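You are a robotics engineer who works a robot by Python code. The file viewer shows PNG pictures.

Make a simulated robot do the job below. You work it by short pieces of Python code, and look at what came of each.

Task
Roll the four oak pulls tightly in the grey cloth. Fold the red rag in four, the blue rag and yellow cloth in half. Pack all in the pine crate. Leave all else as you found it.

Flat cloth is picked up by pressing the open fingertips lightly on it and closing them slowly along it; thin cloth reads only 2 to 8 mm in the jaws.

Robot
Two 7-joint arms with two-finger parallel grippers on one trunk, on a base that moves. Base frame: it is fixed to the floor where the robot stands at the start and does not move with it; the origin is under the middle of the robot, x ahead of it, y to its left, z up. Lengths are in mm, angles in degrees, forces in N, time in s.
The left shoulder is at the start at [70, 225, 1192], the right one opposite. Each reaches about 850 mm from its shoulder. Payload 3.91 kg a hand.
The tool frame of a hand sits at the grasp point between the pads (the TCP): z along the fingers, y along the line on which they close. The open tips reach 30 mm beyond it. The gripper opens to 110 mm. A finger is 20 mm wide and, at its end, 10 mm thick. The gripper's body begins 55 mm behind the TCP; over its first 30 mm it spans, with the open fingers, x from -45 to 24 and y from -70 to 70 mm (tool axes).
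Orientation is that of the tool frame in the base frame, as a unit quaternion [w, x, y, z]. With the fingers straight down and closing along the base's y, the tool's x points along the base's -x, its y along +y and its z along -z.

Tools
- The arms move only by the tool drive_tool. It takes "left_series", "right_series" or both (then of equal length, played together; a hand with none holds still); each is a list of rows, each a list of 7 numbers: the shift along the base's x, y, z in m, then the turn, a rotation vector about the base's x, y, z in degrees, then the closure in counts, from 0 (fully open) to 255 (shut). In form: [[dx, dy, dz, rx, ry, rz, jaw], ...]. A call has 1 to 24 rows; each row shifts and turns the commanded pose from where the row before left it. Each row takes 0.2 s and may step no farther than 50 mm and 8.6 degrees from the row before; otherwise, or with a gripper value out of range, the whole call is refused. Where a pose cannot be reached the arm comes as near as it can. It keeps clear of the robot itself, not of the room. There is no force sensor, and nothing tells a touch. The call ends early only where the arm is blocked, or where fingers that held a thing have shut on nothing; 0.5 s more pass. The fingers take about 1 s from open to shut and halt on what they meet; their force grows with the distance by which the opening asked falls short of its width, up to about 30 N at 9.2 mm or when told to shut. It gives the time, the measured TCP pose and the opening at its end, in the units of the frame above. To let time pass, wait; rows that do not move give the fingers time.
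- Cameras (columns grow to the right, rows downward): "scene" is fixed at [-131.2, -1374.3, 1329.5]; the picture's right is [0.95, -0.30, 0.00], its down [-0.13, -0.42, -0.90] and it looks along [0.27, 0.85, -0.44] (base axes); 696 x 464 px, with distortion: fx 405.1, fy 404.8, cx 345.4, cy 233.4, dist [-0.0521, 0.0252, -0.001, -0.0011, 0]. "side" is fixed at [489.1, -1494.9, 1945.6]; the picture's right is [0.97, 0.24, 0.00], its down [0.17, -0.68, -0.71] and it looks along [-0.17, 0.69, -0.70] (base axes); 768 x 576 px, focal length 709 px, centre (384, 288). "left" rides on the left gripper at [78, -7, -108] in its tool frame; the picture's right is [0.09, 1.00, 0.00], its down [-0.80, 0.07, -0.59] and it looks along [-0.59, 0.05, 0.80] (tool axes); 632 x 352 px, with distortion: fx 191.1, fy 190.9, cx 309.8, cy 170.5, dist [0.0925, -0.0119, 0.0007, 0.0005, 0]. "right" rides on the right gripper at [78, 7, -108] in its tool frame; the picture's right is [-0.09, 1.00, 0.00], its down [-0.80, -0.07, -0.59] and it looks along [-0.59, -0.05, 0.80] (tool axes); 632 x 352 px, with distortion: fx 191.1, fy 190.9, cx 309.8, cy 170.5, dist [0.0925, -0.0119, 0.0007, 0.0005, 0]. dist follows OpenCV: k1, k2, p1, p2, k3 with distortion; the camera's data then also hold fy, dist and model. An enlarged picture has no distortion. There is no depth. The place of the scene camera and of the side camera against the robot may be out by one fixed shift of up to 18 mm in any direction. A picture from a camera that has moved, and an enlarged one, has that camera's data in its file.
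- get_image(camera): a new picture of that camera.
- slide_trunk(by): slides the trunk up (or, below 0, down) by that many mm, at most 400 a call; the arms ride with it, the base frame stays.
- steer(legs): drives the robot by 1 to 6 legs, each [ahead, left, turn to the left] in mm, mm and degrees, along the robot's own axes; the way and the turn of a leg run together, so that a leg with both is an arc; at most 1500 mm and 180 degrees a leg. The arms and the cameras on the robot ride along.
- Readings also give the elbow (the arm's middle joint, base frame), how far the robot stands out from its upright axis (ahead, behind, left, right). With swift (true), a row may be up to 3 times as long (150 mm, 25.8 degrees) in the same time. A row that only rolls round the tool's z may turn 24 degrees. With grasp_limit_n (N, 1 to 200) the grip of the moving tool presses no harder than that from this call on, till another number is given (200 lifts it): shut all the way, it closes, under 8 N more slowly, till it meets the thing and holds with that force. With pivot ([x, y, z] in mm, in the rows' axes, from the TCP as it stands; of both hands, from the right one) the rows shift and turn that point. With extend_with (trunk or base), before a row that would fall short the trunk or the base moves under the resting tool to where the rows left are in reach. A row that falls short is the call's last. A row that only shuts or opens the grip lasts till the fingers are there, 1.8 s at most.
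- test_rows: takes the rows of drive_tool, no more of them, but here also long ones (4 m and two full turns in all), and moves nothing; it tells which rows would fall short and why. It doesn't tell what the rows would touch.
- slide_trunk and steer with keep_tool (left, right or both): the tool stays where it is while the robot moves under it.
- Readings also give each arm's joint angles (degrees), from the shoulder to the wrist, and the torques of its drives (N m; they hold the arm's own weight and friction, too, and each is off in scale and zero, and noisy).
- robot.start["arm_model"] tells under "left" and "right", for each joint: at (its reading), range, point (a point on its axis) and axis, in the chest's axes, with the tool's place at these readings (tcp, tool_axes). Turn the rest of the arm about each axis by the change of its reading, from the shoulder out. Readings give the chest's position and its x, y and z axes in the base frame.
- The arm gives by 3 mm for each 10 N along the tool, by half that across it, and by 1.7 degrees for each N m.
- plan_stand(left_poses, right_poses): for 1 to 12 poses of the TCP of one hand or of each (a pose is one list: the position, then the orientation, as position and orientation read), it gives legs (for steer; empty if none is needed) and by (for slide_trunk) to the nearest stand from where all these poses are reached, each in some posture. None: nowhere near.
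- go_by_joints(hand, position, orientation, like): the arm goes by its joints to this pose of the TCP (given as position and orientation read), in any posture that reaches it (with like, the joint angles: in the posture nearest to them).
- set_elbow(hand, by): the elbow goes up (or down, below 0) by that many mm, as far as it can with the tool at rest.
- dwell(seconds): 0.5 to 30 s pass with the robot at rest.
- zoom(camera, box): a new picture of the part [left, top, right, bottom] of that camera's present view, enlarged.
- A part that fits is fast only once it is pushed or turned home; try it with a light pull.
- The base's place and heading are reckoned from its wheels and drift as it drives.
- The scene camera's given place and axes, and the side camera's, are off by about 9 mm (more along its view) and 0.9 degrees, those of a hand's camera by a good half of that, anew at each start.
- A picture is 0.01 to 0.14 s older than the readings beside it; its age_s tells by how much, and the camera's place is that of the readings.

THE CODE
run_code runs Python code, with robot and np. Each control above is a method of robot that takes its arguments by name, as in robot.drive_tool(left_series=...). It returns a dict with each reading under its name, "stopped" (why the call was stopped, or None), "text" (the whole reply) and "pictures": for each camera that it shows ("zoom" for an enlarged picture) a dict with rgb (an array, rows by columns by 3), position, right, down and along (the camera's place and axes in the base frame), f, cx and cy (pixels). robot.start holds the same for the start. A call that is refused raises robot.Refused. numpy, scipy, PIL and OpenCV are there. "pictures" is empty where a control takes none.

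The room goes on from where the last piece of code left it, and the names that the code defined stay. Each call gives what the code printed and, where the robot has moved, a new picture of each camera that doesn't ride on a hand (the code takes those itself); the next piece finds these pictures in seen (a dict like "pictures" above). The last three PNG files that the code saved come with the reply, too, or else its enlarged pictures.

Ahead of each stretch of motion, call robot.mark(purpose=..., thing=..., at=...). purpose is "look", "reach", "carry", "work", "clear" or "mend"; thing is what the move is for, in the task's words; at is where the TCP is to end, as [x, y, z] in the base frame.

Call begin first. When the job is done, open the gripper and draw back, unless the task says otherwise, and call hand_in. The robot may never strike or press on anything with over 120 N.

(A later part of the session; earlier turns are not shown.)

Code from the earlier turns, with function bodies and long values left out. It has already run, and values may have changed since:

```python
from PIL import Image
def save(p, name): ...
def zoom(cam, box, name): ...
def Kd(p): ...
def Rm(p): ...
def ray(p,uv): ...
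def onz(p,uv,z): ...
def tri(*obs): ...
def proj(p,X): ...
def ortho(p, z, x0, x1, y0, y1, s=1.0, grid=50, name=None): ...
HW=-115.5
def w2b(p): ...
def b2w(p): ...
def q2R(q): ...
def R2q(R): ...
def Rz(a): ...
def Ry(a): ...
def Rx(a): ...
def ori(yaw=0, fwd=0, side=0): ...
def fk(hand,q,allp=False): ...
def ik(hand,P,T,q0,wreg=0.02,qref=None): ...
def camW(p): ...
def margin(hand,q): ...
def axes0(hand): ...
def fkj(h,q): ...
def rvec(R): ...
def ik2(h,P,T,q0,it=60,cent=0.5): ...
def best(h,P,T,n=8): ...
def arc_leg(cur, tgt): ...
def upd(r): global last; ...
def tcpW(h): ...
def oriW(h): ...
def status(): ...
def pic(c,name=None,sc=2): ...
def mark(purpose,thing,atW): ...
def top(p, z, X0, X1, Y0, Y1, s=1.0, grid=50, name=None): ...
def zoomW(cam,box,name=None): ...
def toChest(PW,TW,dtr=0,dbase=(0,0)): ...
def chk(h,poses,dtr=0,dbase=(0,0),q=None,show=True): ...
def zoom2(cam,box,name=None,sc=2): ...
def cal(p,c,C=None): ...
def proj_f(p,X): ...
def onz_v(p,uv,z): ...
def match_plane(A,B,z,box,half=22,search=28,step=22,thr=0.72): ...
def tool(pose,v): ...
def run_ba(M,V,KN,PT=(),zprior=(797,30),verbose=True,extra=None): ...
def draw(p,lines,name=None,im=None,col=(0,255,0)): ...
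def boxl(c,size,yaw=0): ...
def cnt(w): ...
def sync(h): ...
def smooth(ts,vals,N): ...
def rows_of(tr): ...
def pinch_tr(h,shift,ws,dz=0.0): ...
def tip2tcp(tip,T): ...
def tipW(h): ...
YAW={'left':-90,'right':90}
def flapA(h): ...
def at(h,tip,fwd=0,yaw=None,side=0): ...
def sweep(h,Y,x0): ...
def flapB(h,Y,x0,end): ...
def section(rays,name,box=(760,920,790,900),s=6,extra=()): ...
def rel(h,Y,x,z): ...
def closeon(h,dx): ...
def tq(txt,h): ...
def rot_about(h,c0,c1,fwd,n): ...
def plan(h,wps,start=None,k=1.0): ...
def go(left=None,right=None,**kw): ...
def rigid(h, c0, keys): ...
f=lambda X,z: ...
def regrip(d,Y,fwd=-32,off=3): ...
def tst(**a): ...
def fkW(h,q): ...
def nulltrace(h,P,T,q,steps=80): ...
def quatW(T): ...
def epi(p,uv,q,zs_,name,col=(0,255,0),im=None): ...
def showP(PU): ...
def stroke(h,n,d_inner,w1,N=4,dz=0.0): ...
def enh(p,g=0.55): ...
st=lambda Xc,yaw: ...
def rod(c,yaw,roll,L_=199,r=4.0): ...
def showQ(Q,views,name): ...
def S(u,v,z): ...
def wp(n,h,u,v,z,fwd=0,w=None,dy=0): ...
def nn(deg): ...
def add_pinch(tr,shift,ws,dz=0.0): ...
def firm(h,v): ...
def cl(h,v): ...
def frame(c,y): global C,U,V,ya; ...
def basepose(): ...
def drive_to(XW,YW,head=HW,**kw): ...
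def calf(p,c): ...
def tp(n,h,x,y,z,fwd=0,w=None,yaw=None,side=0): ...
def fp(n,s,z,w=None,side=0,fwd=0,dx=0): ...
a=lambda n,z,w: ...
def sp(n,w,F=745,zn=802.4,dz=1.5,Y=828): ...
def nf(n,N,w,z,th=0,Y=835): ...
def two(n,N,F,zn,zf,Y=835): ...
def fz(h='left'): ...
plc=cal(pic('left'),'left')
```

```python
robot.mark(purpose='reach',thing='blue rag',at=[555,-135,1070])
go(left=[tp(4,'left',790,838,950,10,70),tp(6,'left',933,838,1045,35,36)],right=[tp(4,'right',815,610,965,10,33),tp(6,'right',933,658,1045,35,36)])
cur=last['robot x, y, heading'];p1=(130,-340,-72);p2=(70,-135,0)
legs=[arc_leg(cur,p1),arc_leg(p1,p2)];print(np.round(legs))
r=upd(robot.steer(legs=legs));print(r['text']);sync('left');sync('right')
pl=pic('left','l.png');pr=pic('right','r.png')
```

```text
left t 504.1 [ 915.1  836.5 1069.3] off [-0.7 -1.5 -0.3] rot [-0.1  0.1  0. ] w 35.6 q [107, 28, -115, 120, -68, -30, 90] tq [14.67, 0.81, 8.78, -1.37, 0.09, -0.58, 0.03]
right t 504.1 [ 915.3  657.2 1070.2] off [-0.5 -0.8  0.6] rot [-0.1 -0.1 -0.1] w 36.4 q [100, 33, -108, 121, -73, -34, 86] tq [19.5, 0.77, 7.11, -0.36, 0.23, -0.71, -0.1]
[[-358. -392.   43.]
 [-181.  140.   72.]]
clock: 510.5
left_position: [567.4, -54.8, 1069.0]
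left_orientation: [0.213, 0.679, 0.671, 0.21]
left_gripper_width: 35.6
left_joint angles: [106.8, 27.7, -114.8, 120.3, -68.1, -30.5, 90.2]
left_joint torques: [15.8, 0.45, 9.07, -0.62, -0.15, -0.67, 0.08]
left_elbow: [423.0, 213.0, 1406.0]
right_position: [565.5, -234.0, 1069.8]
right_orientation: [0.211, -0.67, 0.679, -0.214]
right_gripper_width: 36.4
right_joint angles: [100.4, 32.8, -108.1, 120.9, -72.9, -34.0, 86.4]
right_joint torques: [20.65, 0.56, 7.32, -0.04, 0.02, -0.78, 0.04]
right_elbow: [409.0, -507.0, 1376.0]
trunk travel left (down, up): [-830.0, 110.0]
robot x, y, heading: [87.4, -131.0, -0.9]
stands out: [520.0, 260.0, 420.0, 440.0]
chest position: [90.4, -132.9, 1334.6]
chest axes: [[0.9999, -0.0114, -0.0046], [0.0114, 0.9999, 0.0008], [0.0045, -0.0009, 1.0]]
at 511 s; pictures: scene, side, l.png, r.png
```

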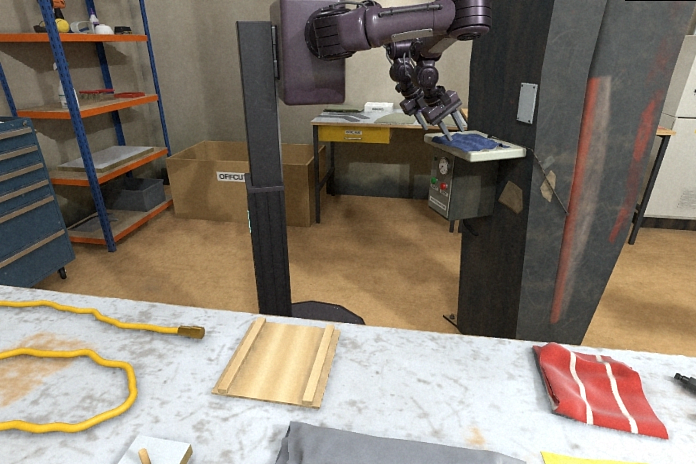

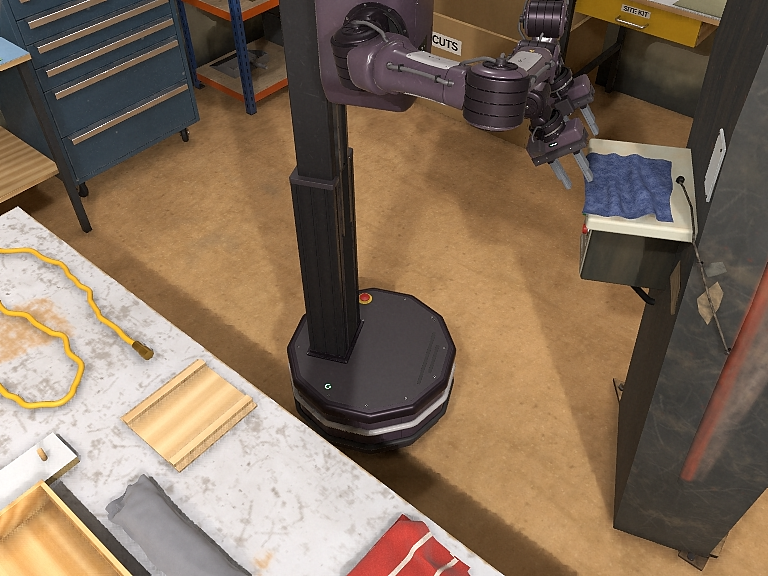

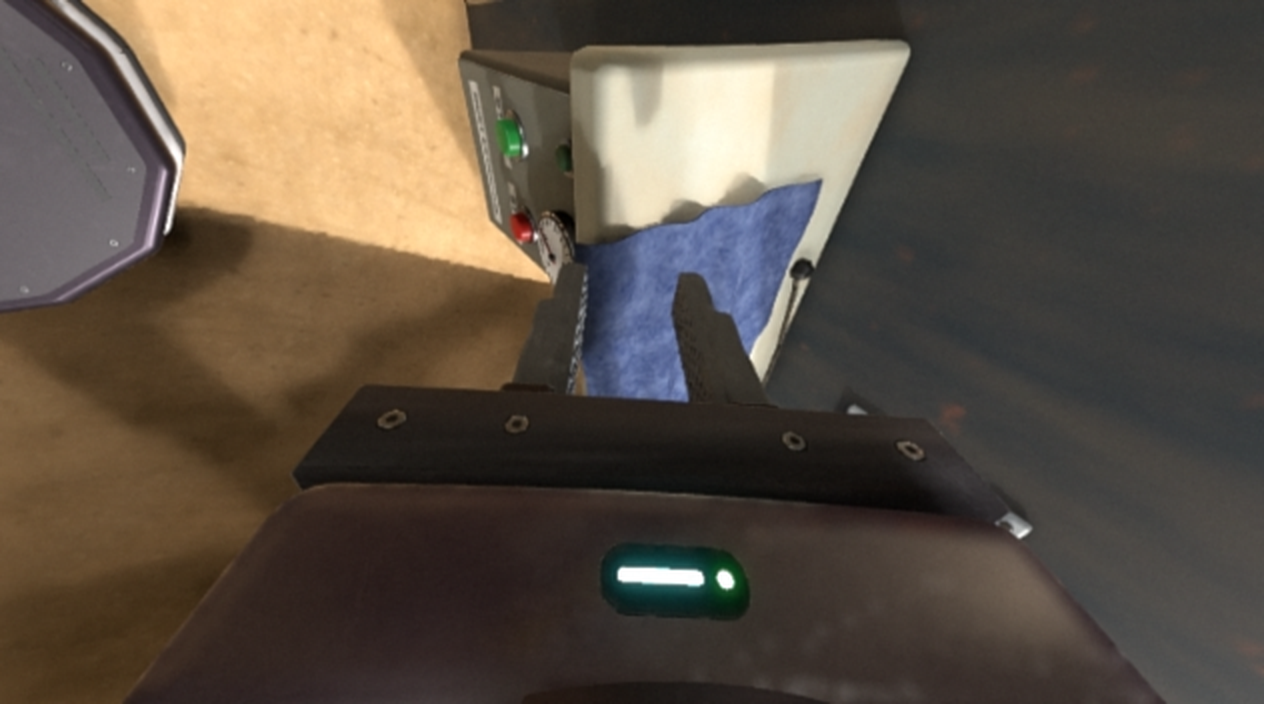

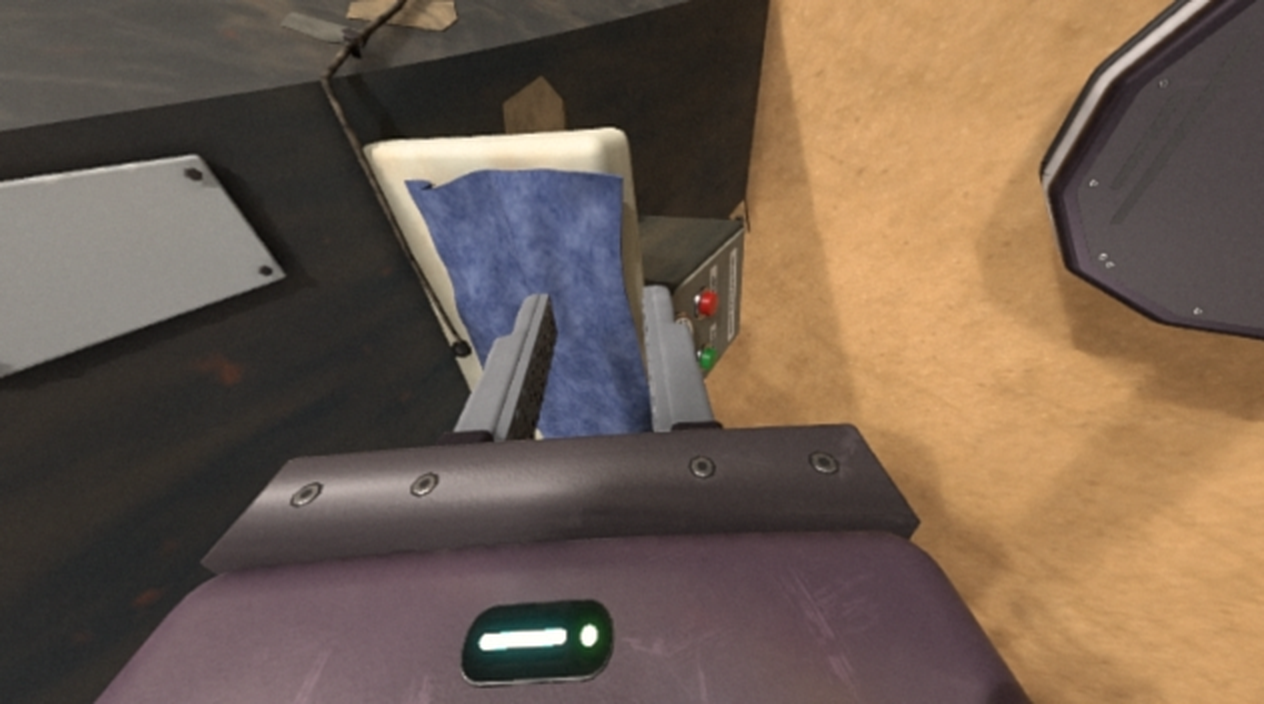

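```python
zl=cal(zoom2('left',[255,10,475,200],'zl.png',sc=2),'left')
zr=cal(zoom2('right',[170,50,390,220],'zr.png',sc=2),'right')
zd=calf(zoom2('side',[540,100,720,250],'zd.png',sc=2),'side')
zs=calf(zoom2('scene',[405,105,535,195],None,sc=2),'scene')
Image.fromarray(zs['rgb']).save('zs_.jpg')
```

```text
at 511 s; pictures: zl.png, zr.png, zd.png
```

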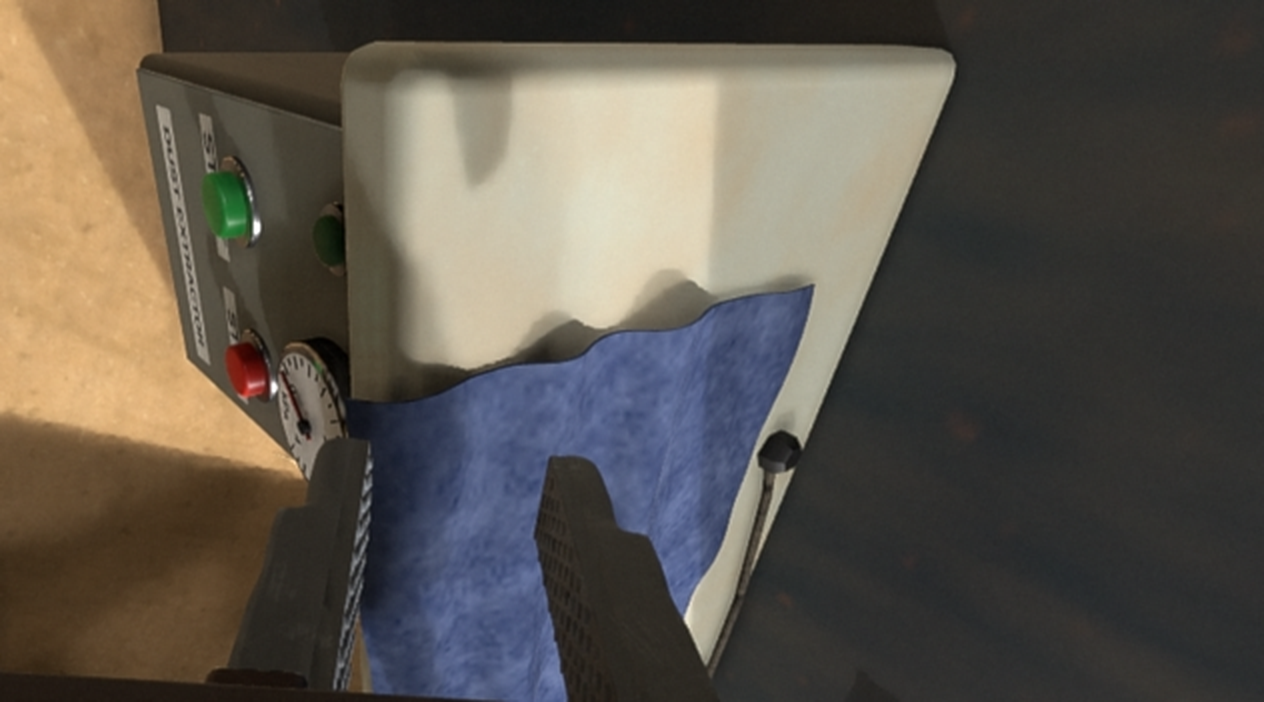

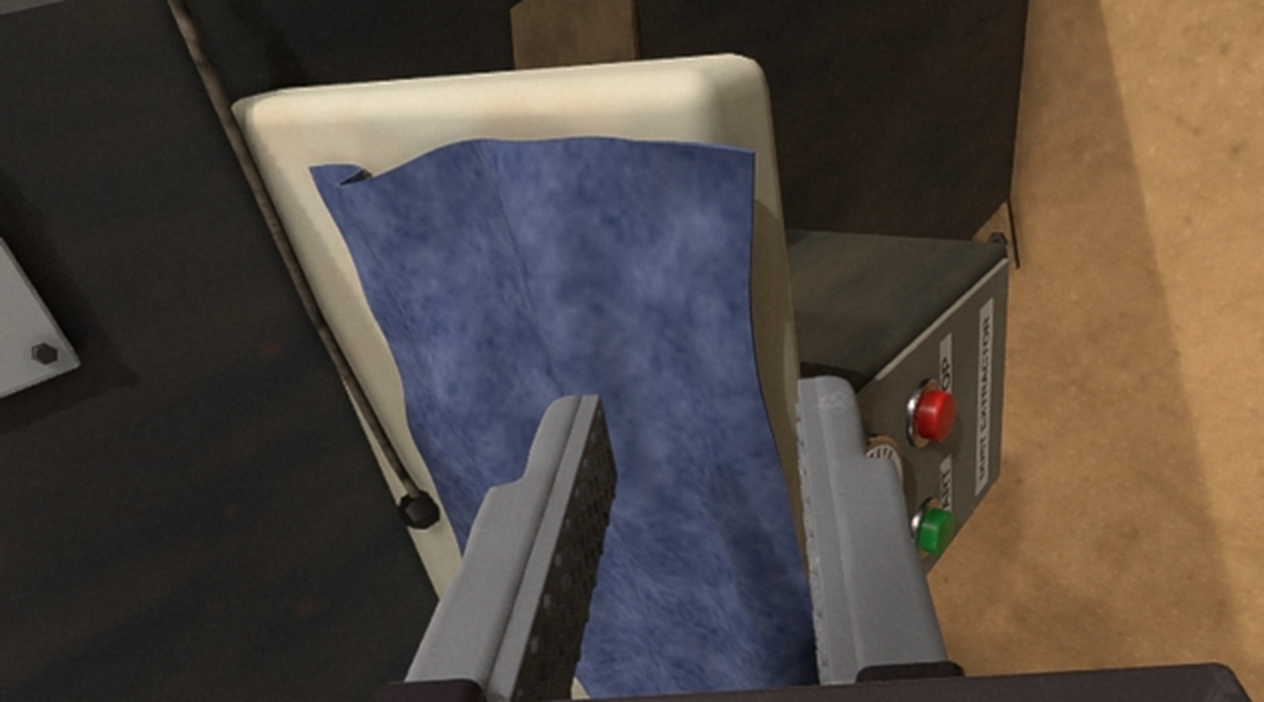

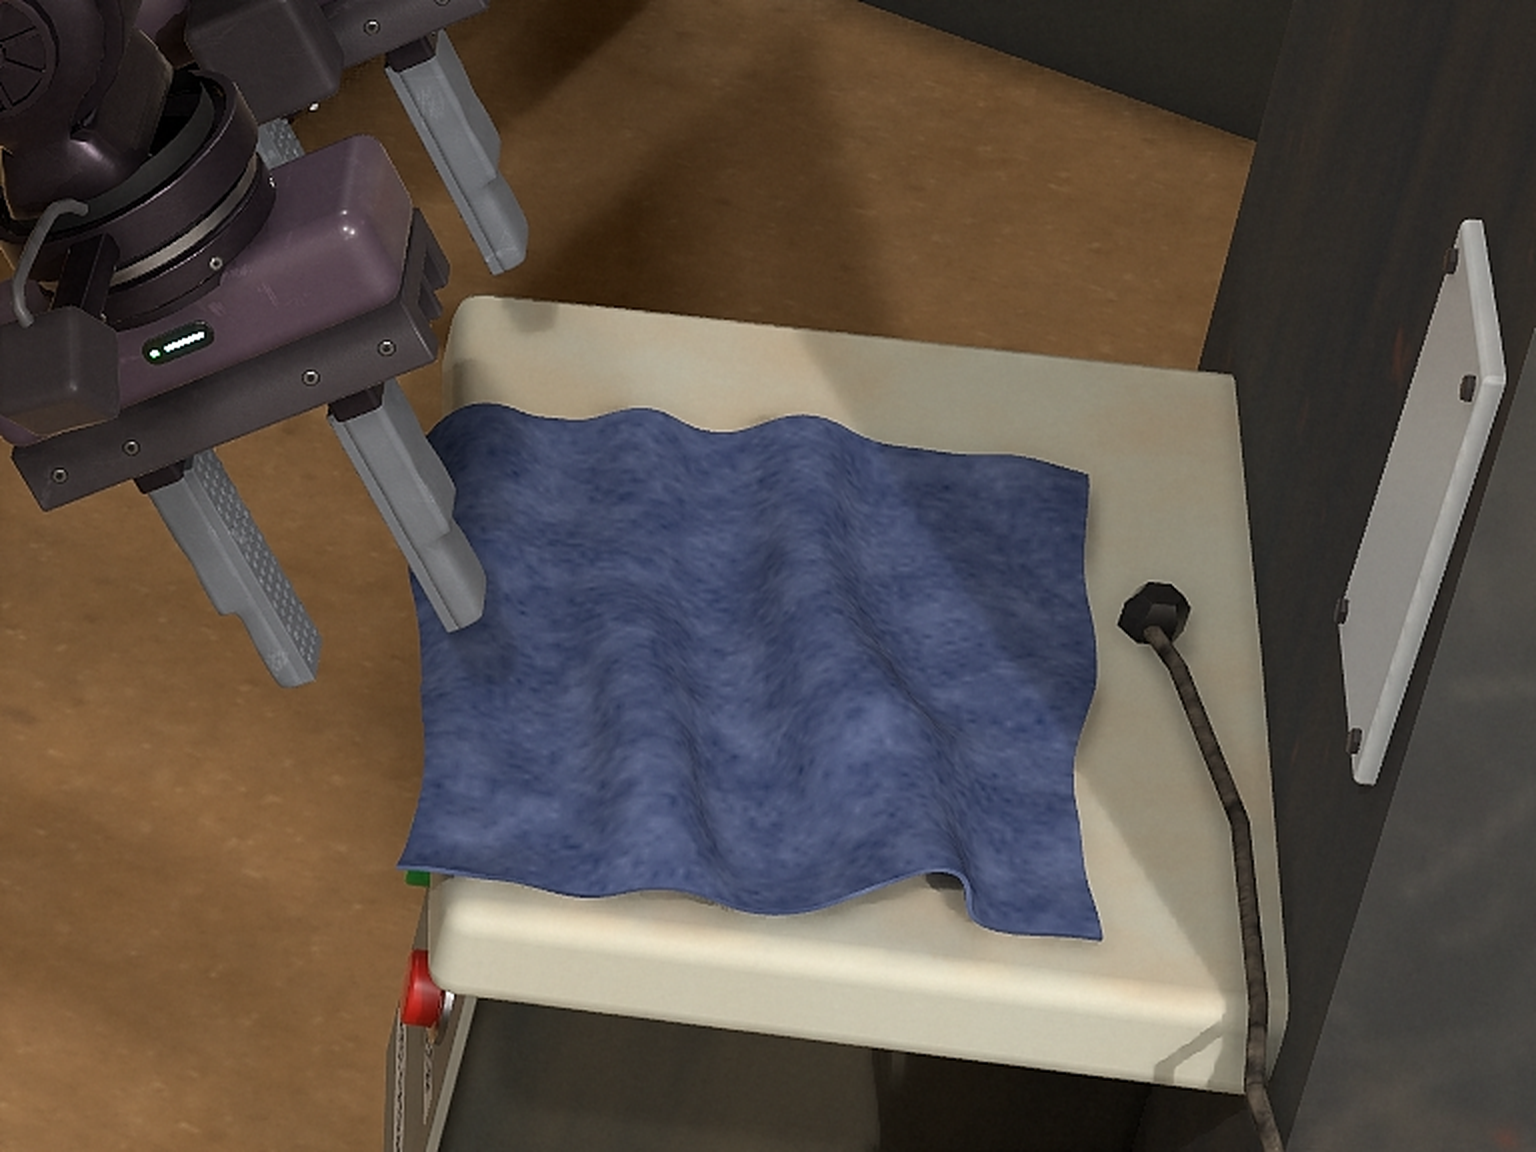

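```python
Image.fromarray(zs['rgb']).save('zs.png')
```

```text
at 511 s; pictures: zs.png
```

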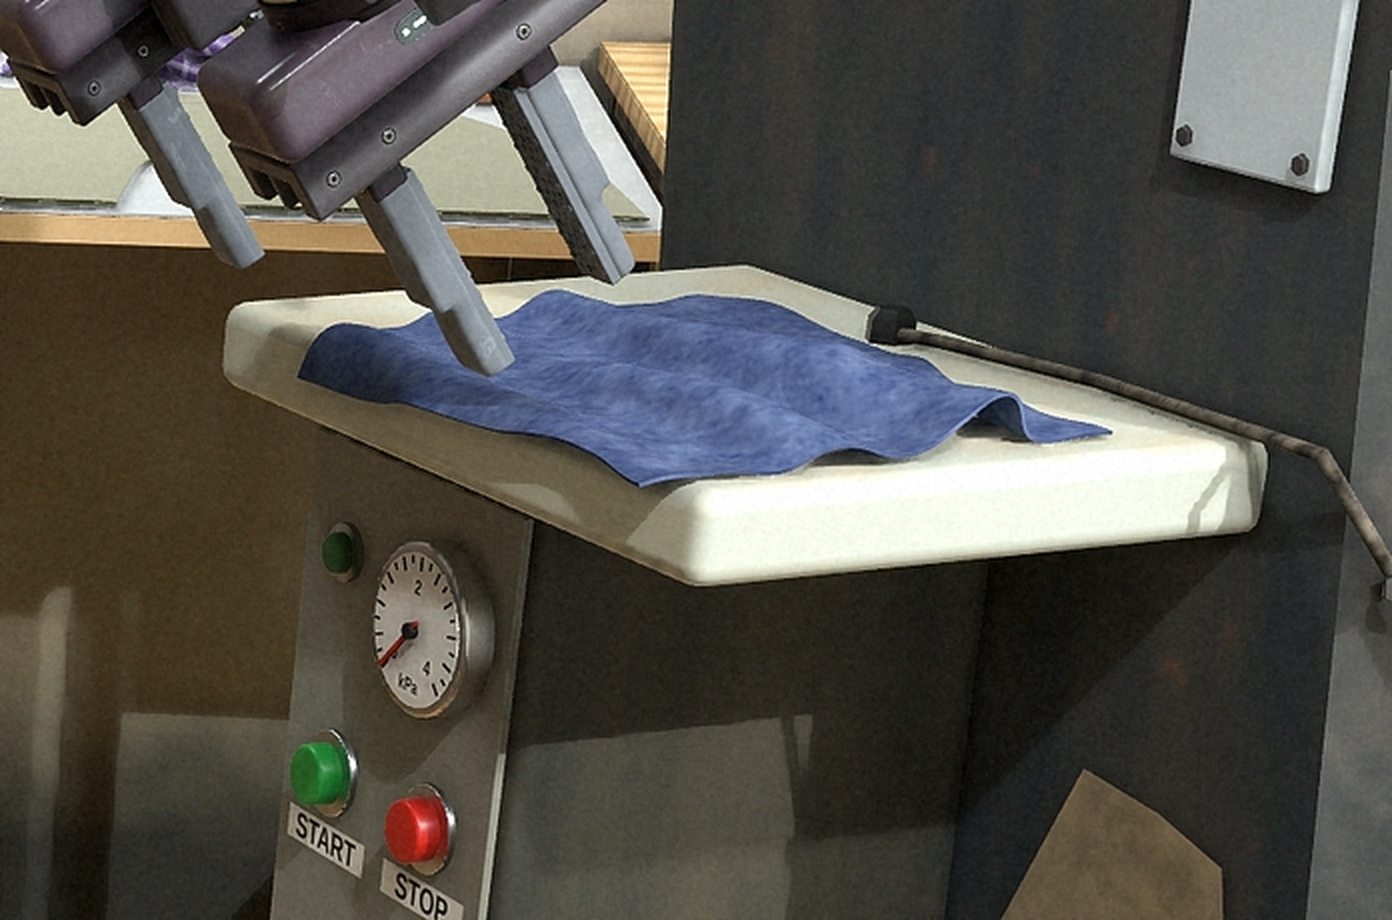

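```python
B=lambda r:(np.round(w2b(r[0]),1),np.round(r[1],1))
print('grommet hands',B(tri((zl,(778,452)),(zr,(419,509)))),'fixed',B(tri((zd,(1154,612)),(zs,(892,324)))))
print('red hands',B(tri((zl,(238,371)),(zr,(941,415)))),'fixed',B(tri((zd,(413,990)),(zs,(408,831)))))
print('green hands',B(tri((zl,(217,206)),(zr,(939,531)))))
print('NR fixed',B(tri((zd,(399,866)),(zs,(640,486)))),'FR',B(tri((zd,(1102,939)),(zs,(1111,432)))))
print('NR r+d',B(tri((zd,(399,866)),(zr,(754,153)))),'r+s',B(tri((zs,(640,486)),(zr,(754,153)))))
print('FR r+d',B(tri((zd,(1102,939)),(zr,(310,167)))),'r+s',B(tri((zs,(1111,432)),(zr,(310,167)))))
print('FL l+d',B(tri((zd,(1089,474)),(zl,(813,286)))))
print('NL l+s',B(tri((zs,(298,377)),(zl,(347,401)))))
# fingertip check (right far finger inner corner, outer side)
for h in('left','right'):
    T=oriW(h);t=tipW(h);w=last[h+'_gripper_width']
    for s in(-1,1):
        P=t+T[:,1]*s*w/2+T[:,0]*(8 if h=='right' else -8);print(h,s,np.round(w2b(P)),np.round(proj_f(zd,P)),np.round(proj_f(zs,P)))
```

```text
grommet hands (array([ 792.6, -110.7, 1004.2]), array([0.5, 0.5])) fixed (array([ 790.7, -101.4, 1003.9]), array([0.7, 0.7]))
red hands (array([ 620.1, -111. ,  829.6]), array([1.5, 1.5])) fixed (array([ 617.7, -103.1,  828.6]), array([0.3, 0.3]))
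green hands (array([617. , -41.4, 830.5]), array([1.2, 1.2]))
NR fixed (array([ 594.5, -263.6,  997.5]), array([0.9, 0.9])) FR (array([ 776.4, -248.6,  999.3]), array([0.6, 0.6]))
NR r+d (array([ 592.2, -273.7, 1004.5]), array([1.8, 1.8])) r+s (array([ 591.2, -273.1, 1000.2]), array([1.8, 1.8]))
FR r+d (array([ 773.4, -258.4, 1004.5]), array([2.4, 2.4])) r+s (array([ 768.7, -260.2, 1003.2]), array([1.4, 1.4]))
FL l+d (array([ 772. ,  -39.5, 1005.4]), array([1.2, 1.2]))
NL l+s (array([584.9, -55.2, 989. ]), array([3.6, 3.6]))
left -1 [ 570.  -63. 1034.] [[391. 337.]] [[289. 250.]]
left 1 [ 599.  -63. 1055.] [[507. 292.]] [[371. 187.]]
right -1 [ 597. -242. 1056.] [[459. 651.]] [[634. 283.]]
right 1 [ 568. -242. 1035.] [[331. 696.]] [[540. 356.]]
at 511 s; pictures: none, as the robot has not moved
```

```python
from scipy.optimize import least_squares
def fpt(h,s,x):
    T=oriW(h);w=last[h+'_gripper_width'];return tipW(h)+T[:,1]*s*w/2+T[:,0]*x
obs=[(zd,fpt('right',-1,8),(449,631)),(zd,fpt('right',1,8),(316,680)),(zd,fpt('left',1,-8),(497,274)),(zs,fpt('right',-1,8),(613,284)),(zs,fpt('right',1,8),(514,360)),(zs,fpt('left',-1,-8),(263,258))]
def res(d): return np.concatenate([(proj_f(p,P-d)[0]-np.array(uv)) for p,P,uv in obs])
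s=least_squares(res,np.zeros(3));print(w2b(s.x),np.round(s.fun,1))
zd2=dict(zd);zd2['position']=zd['position']+s.x;zs2=dict(zs);zs2['position']=zs['position']+s.x
print('grommet',B(tri((zd2,(1154,612)),(zs2,(892,324)))),'red',B(tri((zd2,(413,990)),(zs2,(408,831)))))
print('NR',B(tri((zd2,(399,866)),(zs2,(640,486)),(zr,(754,153)))),'FR',B(tri((zd2,(1102,939)),(zs2,(1111,432)),(zr,(310,167)))))
print('NL',B(tri((zs2,(298,377)),(zl,(347,401)))),'FL',B(tri((zd2,(1089,474)),(zl,(813,286)))))
def onx(p,uv,x):
    o,v=ray(p,uv);o=w2b(o);v=w2b(v);return np.round(o+v*(x-o[0])/v[0],1)
print('near edge (side, z 998):',[np.round(w2b(onz(zd2,uv,998)),1).tolist() for uv in((399,866),(415,820),(424,760),(421,700),(418,620),(409,570))])
print('near edge (right cam):',[np.round(w2b(onz(zr,uv,998)),1).tolist() for uv in((754,153),(751,260),(757,380),(775,450),(800,545),(810,600))])
print('near edge (scene):',[np.round(w2b(onz(zs2,uv,998)),1).tolist() for uv in((640,486),(580,447),(520,434),(470,426),(400,403),(350,397),(298,377))])
print('lip lower corner',B(tri((zd2,(446,991)),(zs2,(697,584)),(zr,(757,66)))))
print('lip bottom line r',[np.round(w2b(onz(zr,uv,972)),1).tolist() for uv in((768,100),(785,240),(798,370))],'l',[np.round(w2b(onz(zl,uv,972)),1).tolist() for uv in((343,90),(346,250),(350,390))])
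```

```text
[  3.23485412 -10.59947269   2.61296102] [-1.7  2.9  4.2 -1.4 -0.7  4.3 -6.4  1.8 -0.7 -2.4  3.7 -5.8]
grommet (array([ 793.9, -112. , 1006.6]), array([0.7, 0.7])) red (array([ 621. , -113.7,  831.2]), array([0.3, 0.3]))
NR (array([ 597.1, -273.1,  998.9]), array([1.1, 1.9, 2.4])) FR (array([ 779.7, -258.4, 1000.7]), array([0.9, 1.1, 1.5]))
NL (array([589.3, -57.6, 987.8]), array([0.2, 0.2])) FL (array([ 777.1,  -40.8, 1002.3]), array([0.9, 0.9]))
near edge (side, z 998): [[597.5, -270.2, 998.0], [600.2, -248.8, 998.0], [600.6, -221.2, 998.0], [597.8, -193.7, 998.0], [594.1, -155.9, 998.0], [589.8, -132.1, 998.0]]
near edge (right cam): [[594.8, -272.9, 998.0], [598.3, -248.8, 998.0], [599.9, -216.7, 998.0], [596.2, -196.2, 998.0], [590.2, -165.0, 998.0], [588.0, -144.1, 998.0]]
near edge (scene): [[601.8, -269.1, 998.0], [609.9, -217.9, 998.0], [600.0, -196.4, 998.0], [589.6, -181.7, 998.0], [583.0, -145.0, 998.0], [570.7, -132.2, 998.0], [567.4, -99.4, 998.0]]
lip lower corner (array([ 615.6, -284.5,  968.7]), array([1.1, 1.4, 2.4]))
lip bottom line r [[608.0, -278.0, 972.0], [605.8, -244.2, 972.0], [604.3, -206.3, 972.0]] l [[596.9, 10.2, 972.0], [597.9, -24.3, 972.0], [599.5, -62.4, 972.0]]
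at 511 s; pictures: none, as the robot has not moved
```

```python
def tb(n,h,x,y,z,fwd=0,w=None,dyaw=2.2):
    T=Rz(-HW+dyaw)@ori(YAW[h],fwd,0);return (n,tip2tcp(b2w([x,y,z]),T),T,w)
GX={'left':(628.5,-84),'right':(634.5,-248)}
W={h:[tb(6,h,GX[h][0]-4,GX[h][1],1030,4,33),tb(3,h,*GX[h],1004,0,33),tb(5,h,GX[h][0]-30,GX[h][1],1070,10,33),tb(5,h,GX[h][0]-110,GX[h][1],1090,20,33)] for h in GX}
print(tst(**W))
for h in W: chk(h,[(w[1],w[2]) for w in W[h]])
```

```text
every row is in reach
left [-192.  598. 1060.] err 0 worst 0 margin 14 [ 105.   14. -114.   82.  -70.   13.   71.] elbow [354. 282.  68.]
left [-195.  603. 1034.] err 0 worst 0 margin 14 [ 101.   11. -116.   75.  -70.   17.   67.] elbow [360. 267.  51.]
left [-179.  572. 1100.] err 0 worst 0 margin 15 [ 113.   18. -114.   97.  -69.   10.   81.] elbow [338. 302. 106.]
left [-143.  495. 1118.] err 0 worst 0 margin 15 [ 121.   20. -113.  122.  -69.   -1.  103.] elbow [317. 312. 144.]
right [ -47.  674. 1060.] err 0 worst 0 margin 13 [ 104.   23. -114.   85.  -71.   11.   59.] elbow [ 342. -323.   64.]
right [ -49.  679. 1034.] err 0 worst 0 margin 14 [ 101.   19. -116.   78.  -70.   15.   56.] elbow [ 351. -305.   51.]
right [ -34.  648. 1100.] err 0 worst 0 margin 14 [ 112.   29. -114.  100.  -70.    7.   68.] elbow [ 321. -351.   95.]
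right [   3.  571. 1118.] err 0 worst 0 margin 13 [ 118.   37. -113.  127.  -71.   -5.   86.] elbow [ 292. -386.  115.]
at 511 s; pictures: scene, side
```

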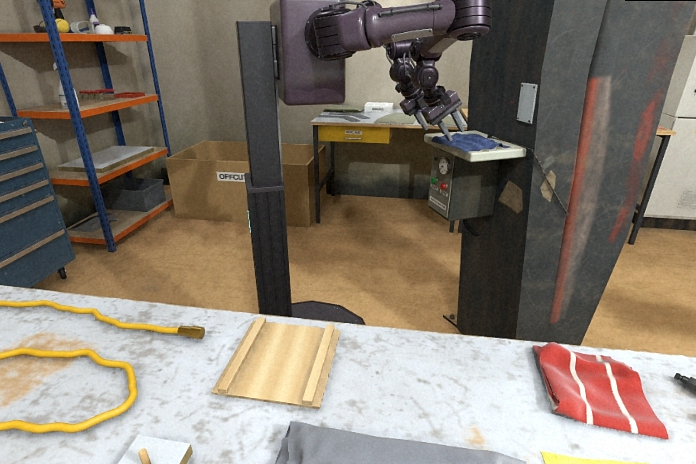

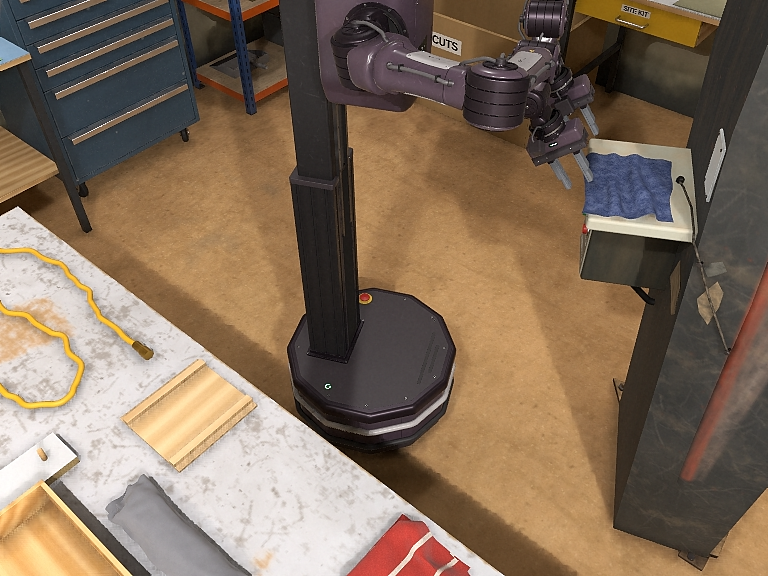

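```python
robot.mark(purpose='reach',thing='blue rag',at=[631,-166,1044])
go(**{h:[tb(6,h,GX[h][0]-6,GX[h][1],1036,6,33),tb(3,h,*GX[h],1016,0,33)] for h in GX})
zl2=cal(zoom2('left',[200,0,420,190],'zl.png',sc=2),'left')
zr2=cal(zoom2('right',[190,10,410,200],'zr.png',sc=2),'right')
zs3=calf(zoom2('scene',[415,110,515,180],'zs.png',sc=2),'scene');zs3['position']=zs3['position']+s.x
for h in GX: print(h,np.round(w2b(tipW(h)),1))
```

```text
left t 512.7 [-194.7  603.  1046.6] off [ 0.1 -0.4  0.6] rot [ 0.1  0.1 -0.1] w 32.8 q [102, 13, -113, 77, -73, 15, 67] tq [19.04, 1.36, 8.6, -2.23, -0.14, -0.09, 0.04]
right t 512.7 [ -49.7  678.9 1046. ] off [-0.4 -0.5  0. ] rot [-0.   0.3  0.1] w 33.2 q [102, 21, -113, 80, -73, 14, 56] tq [25.73, 0.76, 7.22, -2.47, 0.08, -0.09, 0.04]
left [ 628.2  -83.9 1016.6]
right [ 634.2 -247.3 1016. ]
at 513 s; pictures: scene, side, zl.png, zr.png, zs.png
```

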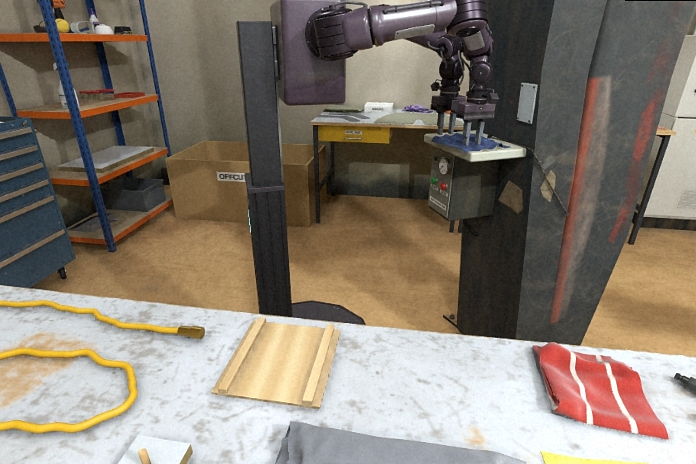

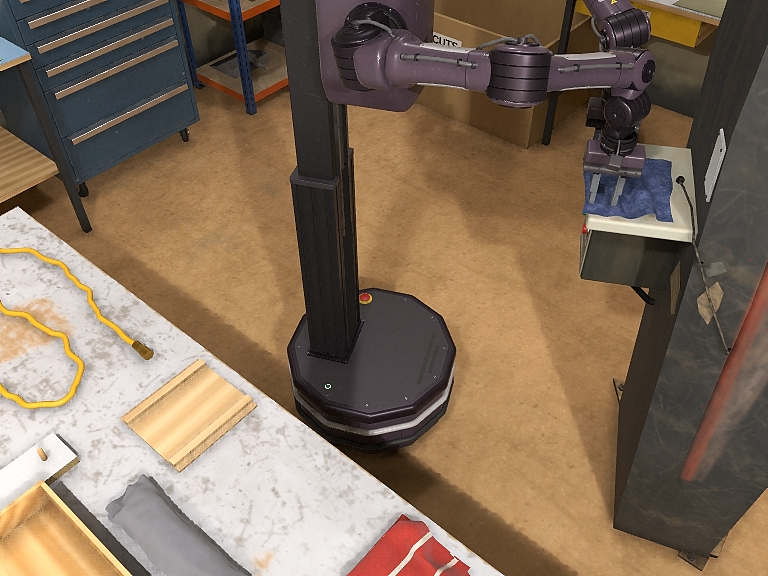

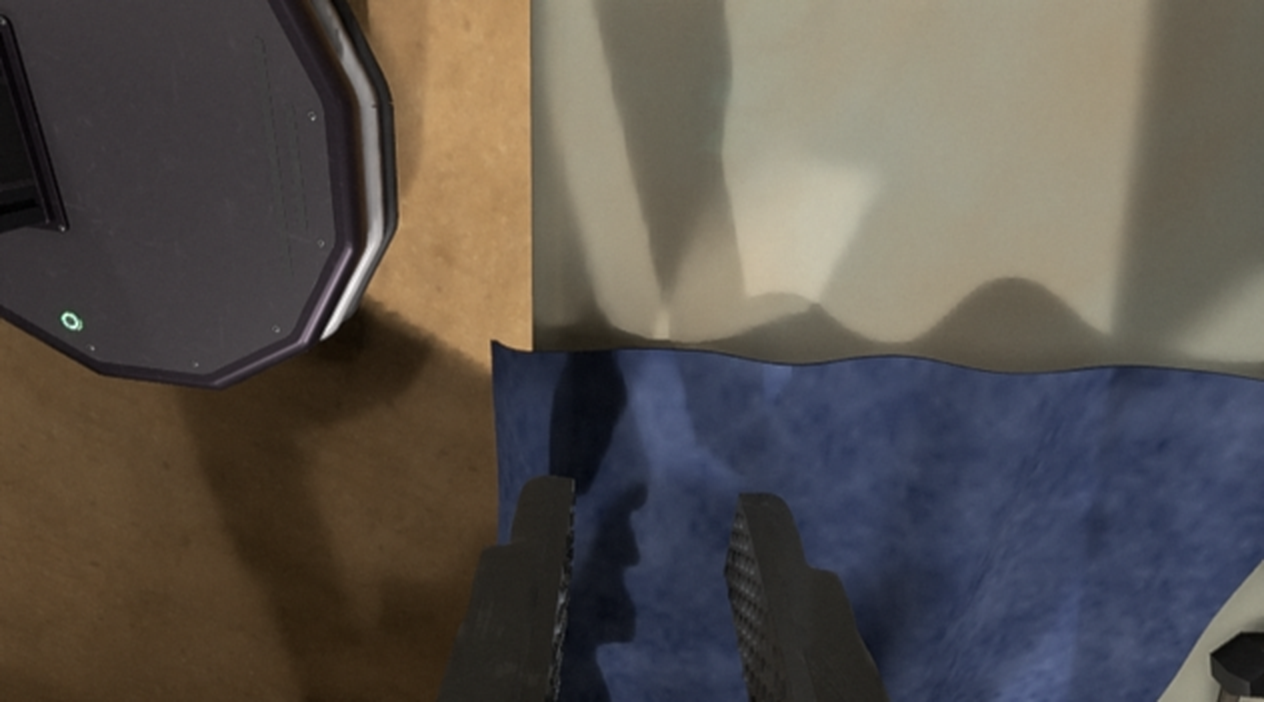

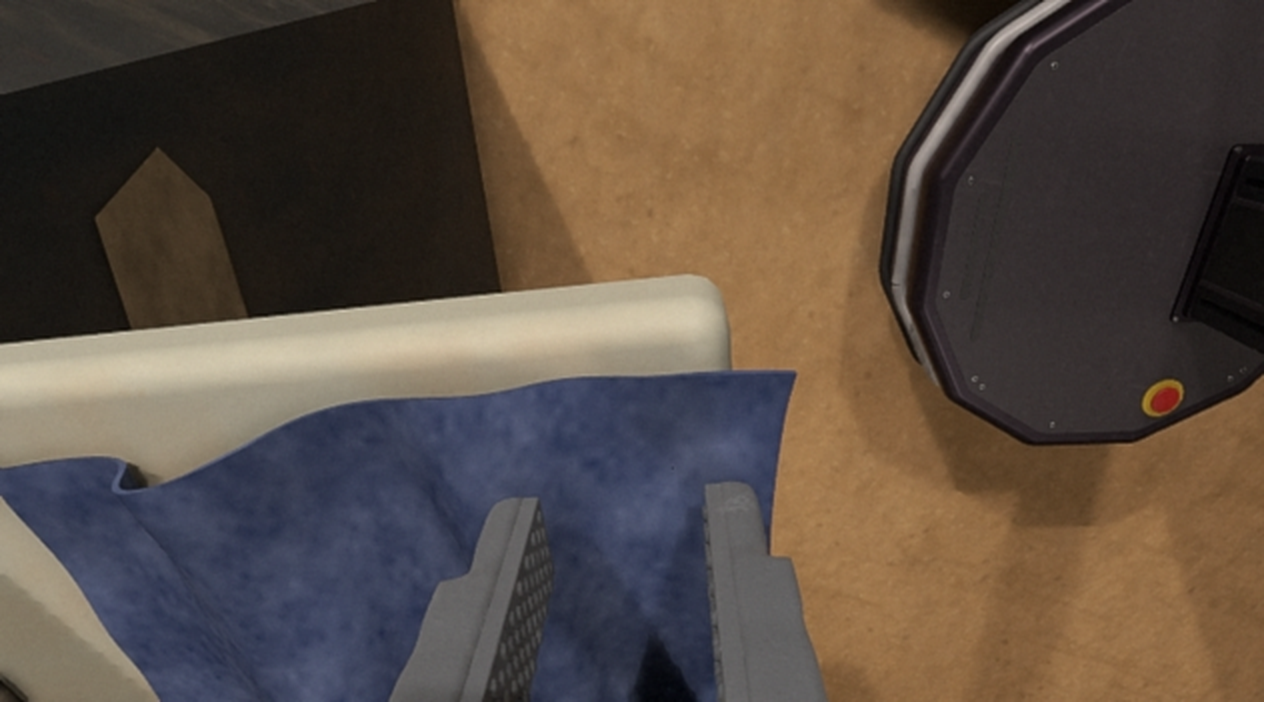

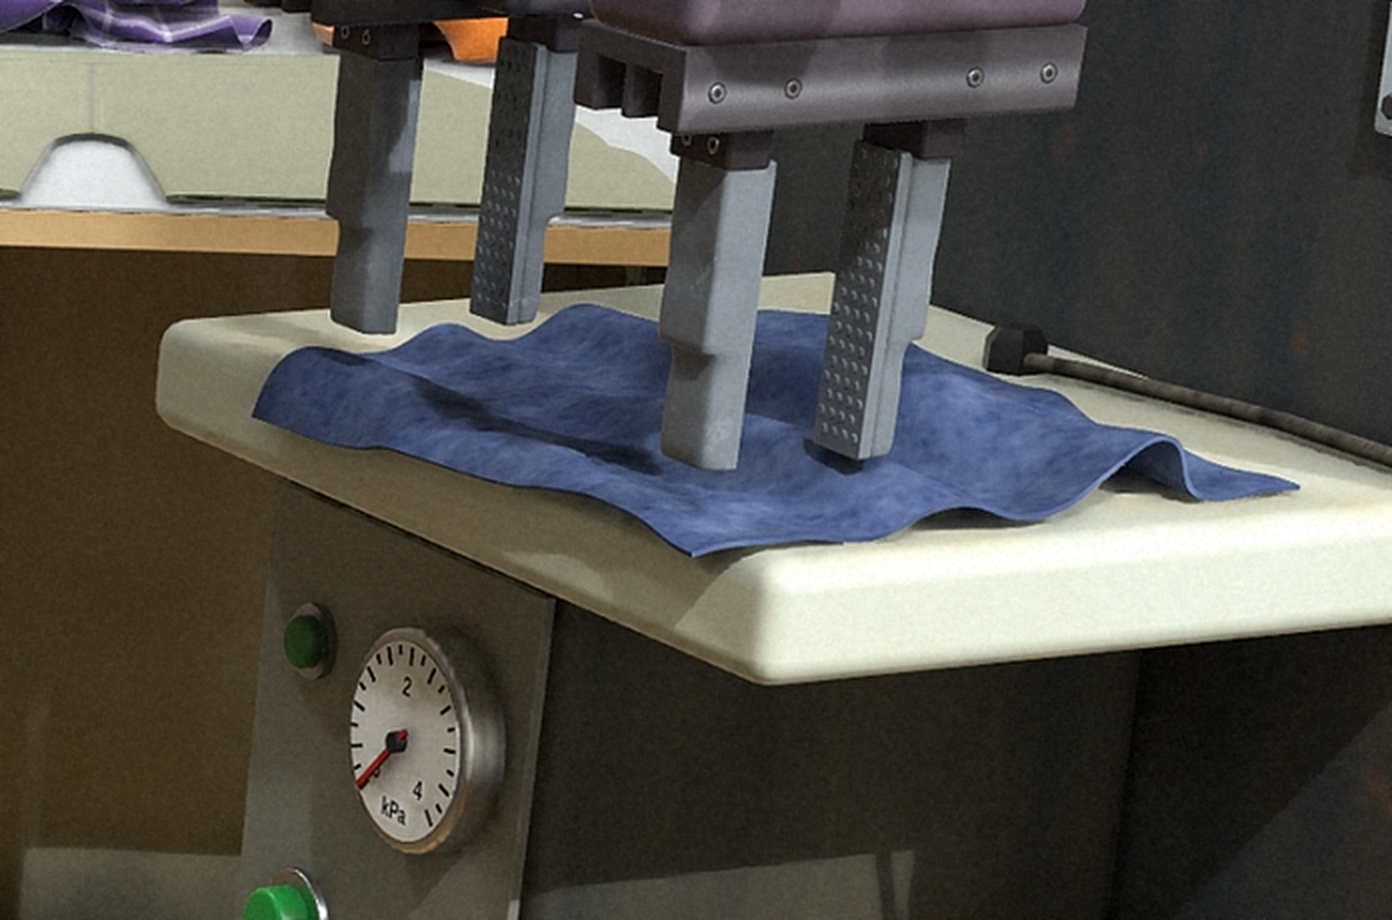

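```python
print('NR',B(tri((zr,(754,153)),(zr2,(796,372)))),B(tri((zr,(754,153)),(zr2,(796,372)),(zs3,(693,555)))))
print('NL',B(tri((zl,(347,401)),(zl2,(492,341)))),B(tri((zl2,(492,341)),(zs3,(252,416)))))
print('lip l',[np.round(w2b(onz(zl2,uv,990)),1).tolist() for uv in((531,20),(533,340))],'lip r',[np.round(w2b(onz(zr2,uv,990)),1).tolist() for uv in((728,330),(731,368))])
print('left edge',[np.round(w2b(onz(zl2,uv,999)),1).tolist() for uv in((570,350),(660,349),(800,364),(1000,371),(1260,379),(497,480))])
print('right edge',[np.round(w2b(onz(zr2,uv,999)),1).tolist() for uv in((730,371),(640,377),(560,380),(450,397),(380,399),(775,480),(771,540))])
# the rag's right edge lies on the shelf between the corner and the first wave: height from scene + right camera
for uv in((800,543),(860,541),(1020,521),(1205,501)):
    best=None
    for u in range(0,790,2):
        v=np.interp(u,[0,60,100,150,200,260,320,380,450,500,560,640,730,796],[467,458,457,488,467,435,409,399,397,393,380,377,371,372])
        r=tri((zs3,uv),(zr2,(u,v)))
        if best is None or r[1][0]<best[1][0]: best=r
    print(uv,B(best))
```

```text
NR (array([ 593.8, -273.3,  999.4]), array([0., 0.])) (array([ 595.2, -274.3,  999.9]), array([1.8, 1.4, 3. ]))
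NL (array([589.8, -57.8, 987.5]), array([0.1, 0.1])) (array([589.5, -57.4, 987.6]), array([0.4, 0.4]))
lip l [[596.1, -2.1, 990.0], [598.9, -55.5, 990.0]] lip r [[607.6, -279.9, 990.0], [606.9, -271.4, 990.0]]
left edge [[607.3, -53.9, 999.0], [625.6, -51.4, 999.0], [654.9, -50.8, 999.0], [696.8, -47.0, 999.0], [752.0, -41.7, 999.0], [593.0, -85.0, 999.0]]
right edge [[607.8, -274.1, 999.0], [627.1, -273.6, 999.0], [644.3, -273.7, 999.0], [668.6, -271.0, 999.0], [683.9, -271.2, 999.0], [597.1, -247.5, 999.0], [597.3, -230.8, 999.0]]
(800, 543) (array([ 628.2, -274.2, 1000.7]), array([0.1, 0.1]))
(860, 541) (array([ 645. , -273.9, 1000. ]), array([0., 0.]))
(1020, 521) (array([ 691.6, -271. , 1001.2]), array([0.1, 0.1]))
(1205, 501) (array([ 752.1, -260.7,  999.9]), array([0.1, 0.1]))
at 513 s; pictures: none, as the robot has not moved
```

```python
robot.mark(purpose='reach',thing='blue rag',at=[631,-166,1029])
GX={'left':(628.5,-83),'right':(634,-248.5)}
go(**{h:[tb(2,h,*GX[h],1003,0,33),tb(2,h,*GX[h],997.8,0,33),tb(1,h,*GX[h],997.8,0,33)] for h in GX})
for h in GX: print(h,np.round(w2b(tipW(h)),1))
```

```text
left t 513.8 [-195.9  602.3 1031.6] off [-0.2 -0.8  3.8] rot [ 0.3  0.  -0.1] w 32.8 q [100, 12, -113, 76, -71, 14, 66] tq [15.64, 0.78, 6.72, -1.73, 0.27, -0.12, 0.03]
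right t 513.8 [ -49.1  678.3 1031.8] off [-0.5 -0.9  4. ] rot [0.1 0.2 0.1] w 33.2 q [100, 20, -113, 78, -72, 13, 56] tq [20.55, -0.27, 5.41, -1.88, 0.32, 0.13, -0.07]
left [ 628.   -82.5 1001.6]
right [ 633.5 -247.6 1001.8]
at 514 s; pictures: scene, side
```

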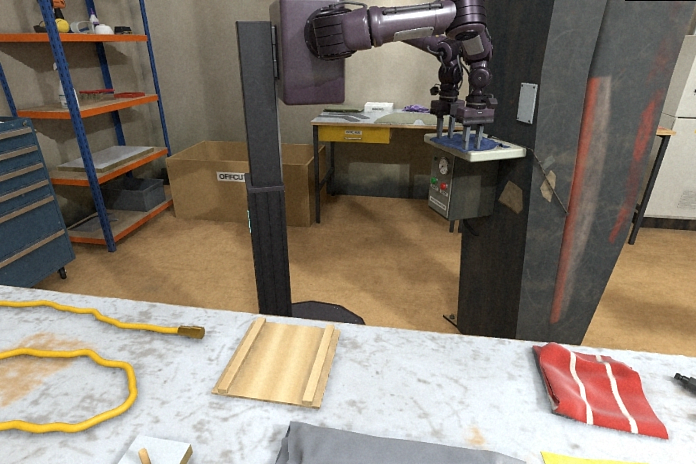

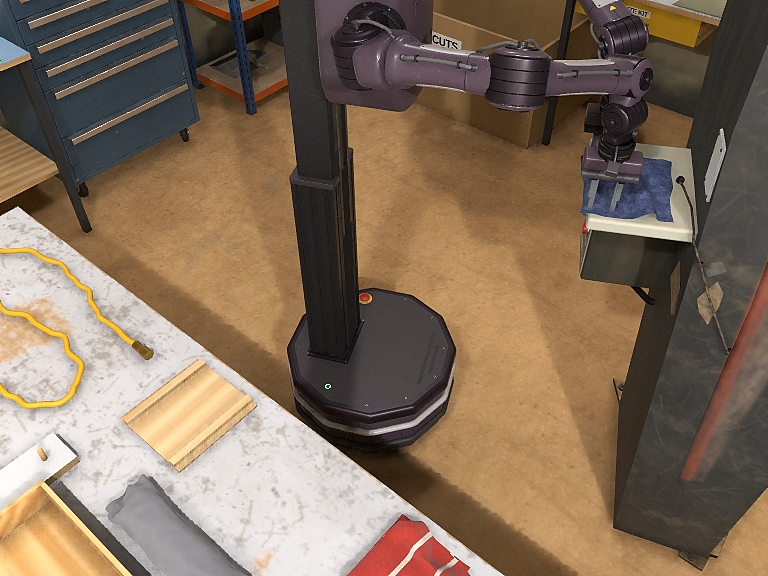

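```python
go(**{h:[tb(1,h,*GX[h],999.2,0,29),tb(5,h,*GX[h],999.2,0,5),tb(1,h,*GX[h],999.2,0,0.4),tb(2,h,*GX[h],999.2,0,0.4)] for h in GX})
zl2=cal(zoom2('left',[200,0,420,190],'zl.png',sc=2),'left')
zr2=cal(zoom2('right',[190,10,410,200],'zr.png',sc=2),'right')
zs3=calf(zoom2('scene',[415,110,515,180],'zs.png',sc=2),'scene');zs3['position']=zs3['position']+s.x
```

```text
left t 522.6 [-196.2  602.8 1031.6] off [-0.6 -0.2  2.4] rot [ 0.1 -0.3  0.1] w 6.8 q [100, 12, -113, 76, -72, 14, 66] tq [16.9, 1.01, 7.21, -1.93, -0.32, -0.02, 0.05]
right t 522.6 [ -49.6  678.  1031.9] off [-1.  -1.2  2.7] rot [0.3 0.4 0.2] w 2.8 q [100, 20, -113, 79, -72, 12, 55] tq [22.56, 0.67, 5.28, -2.34, -0.11, -0.27, -0.02]
at 523 s; pictures: scene, side, zl.png, zr.png, zs.png
```

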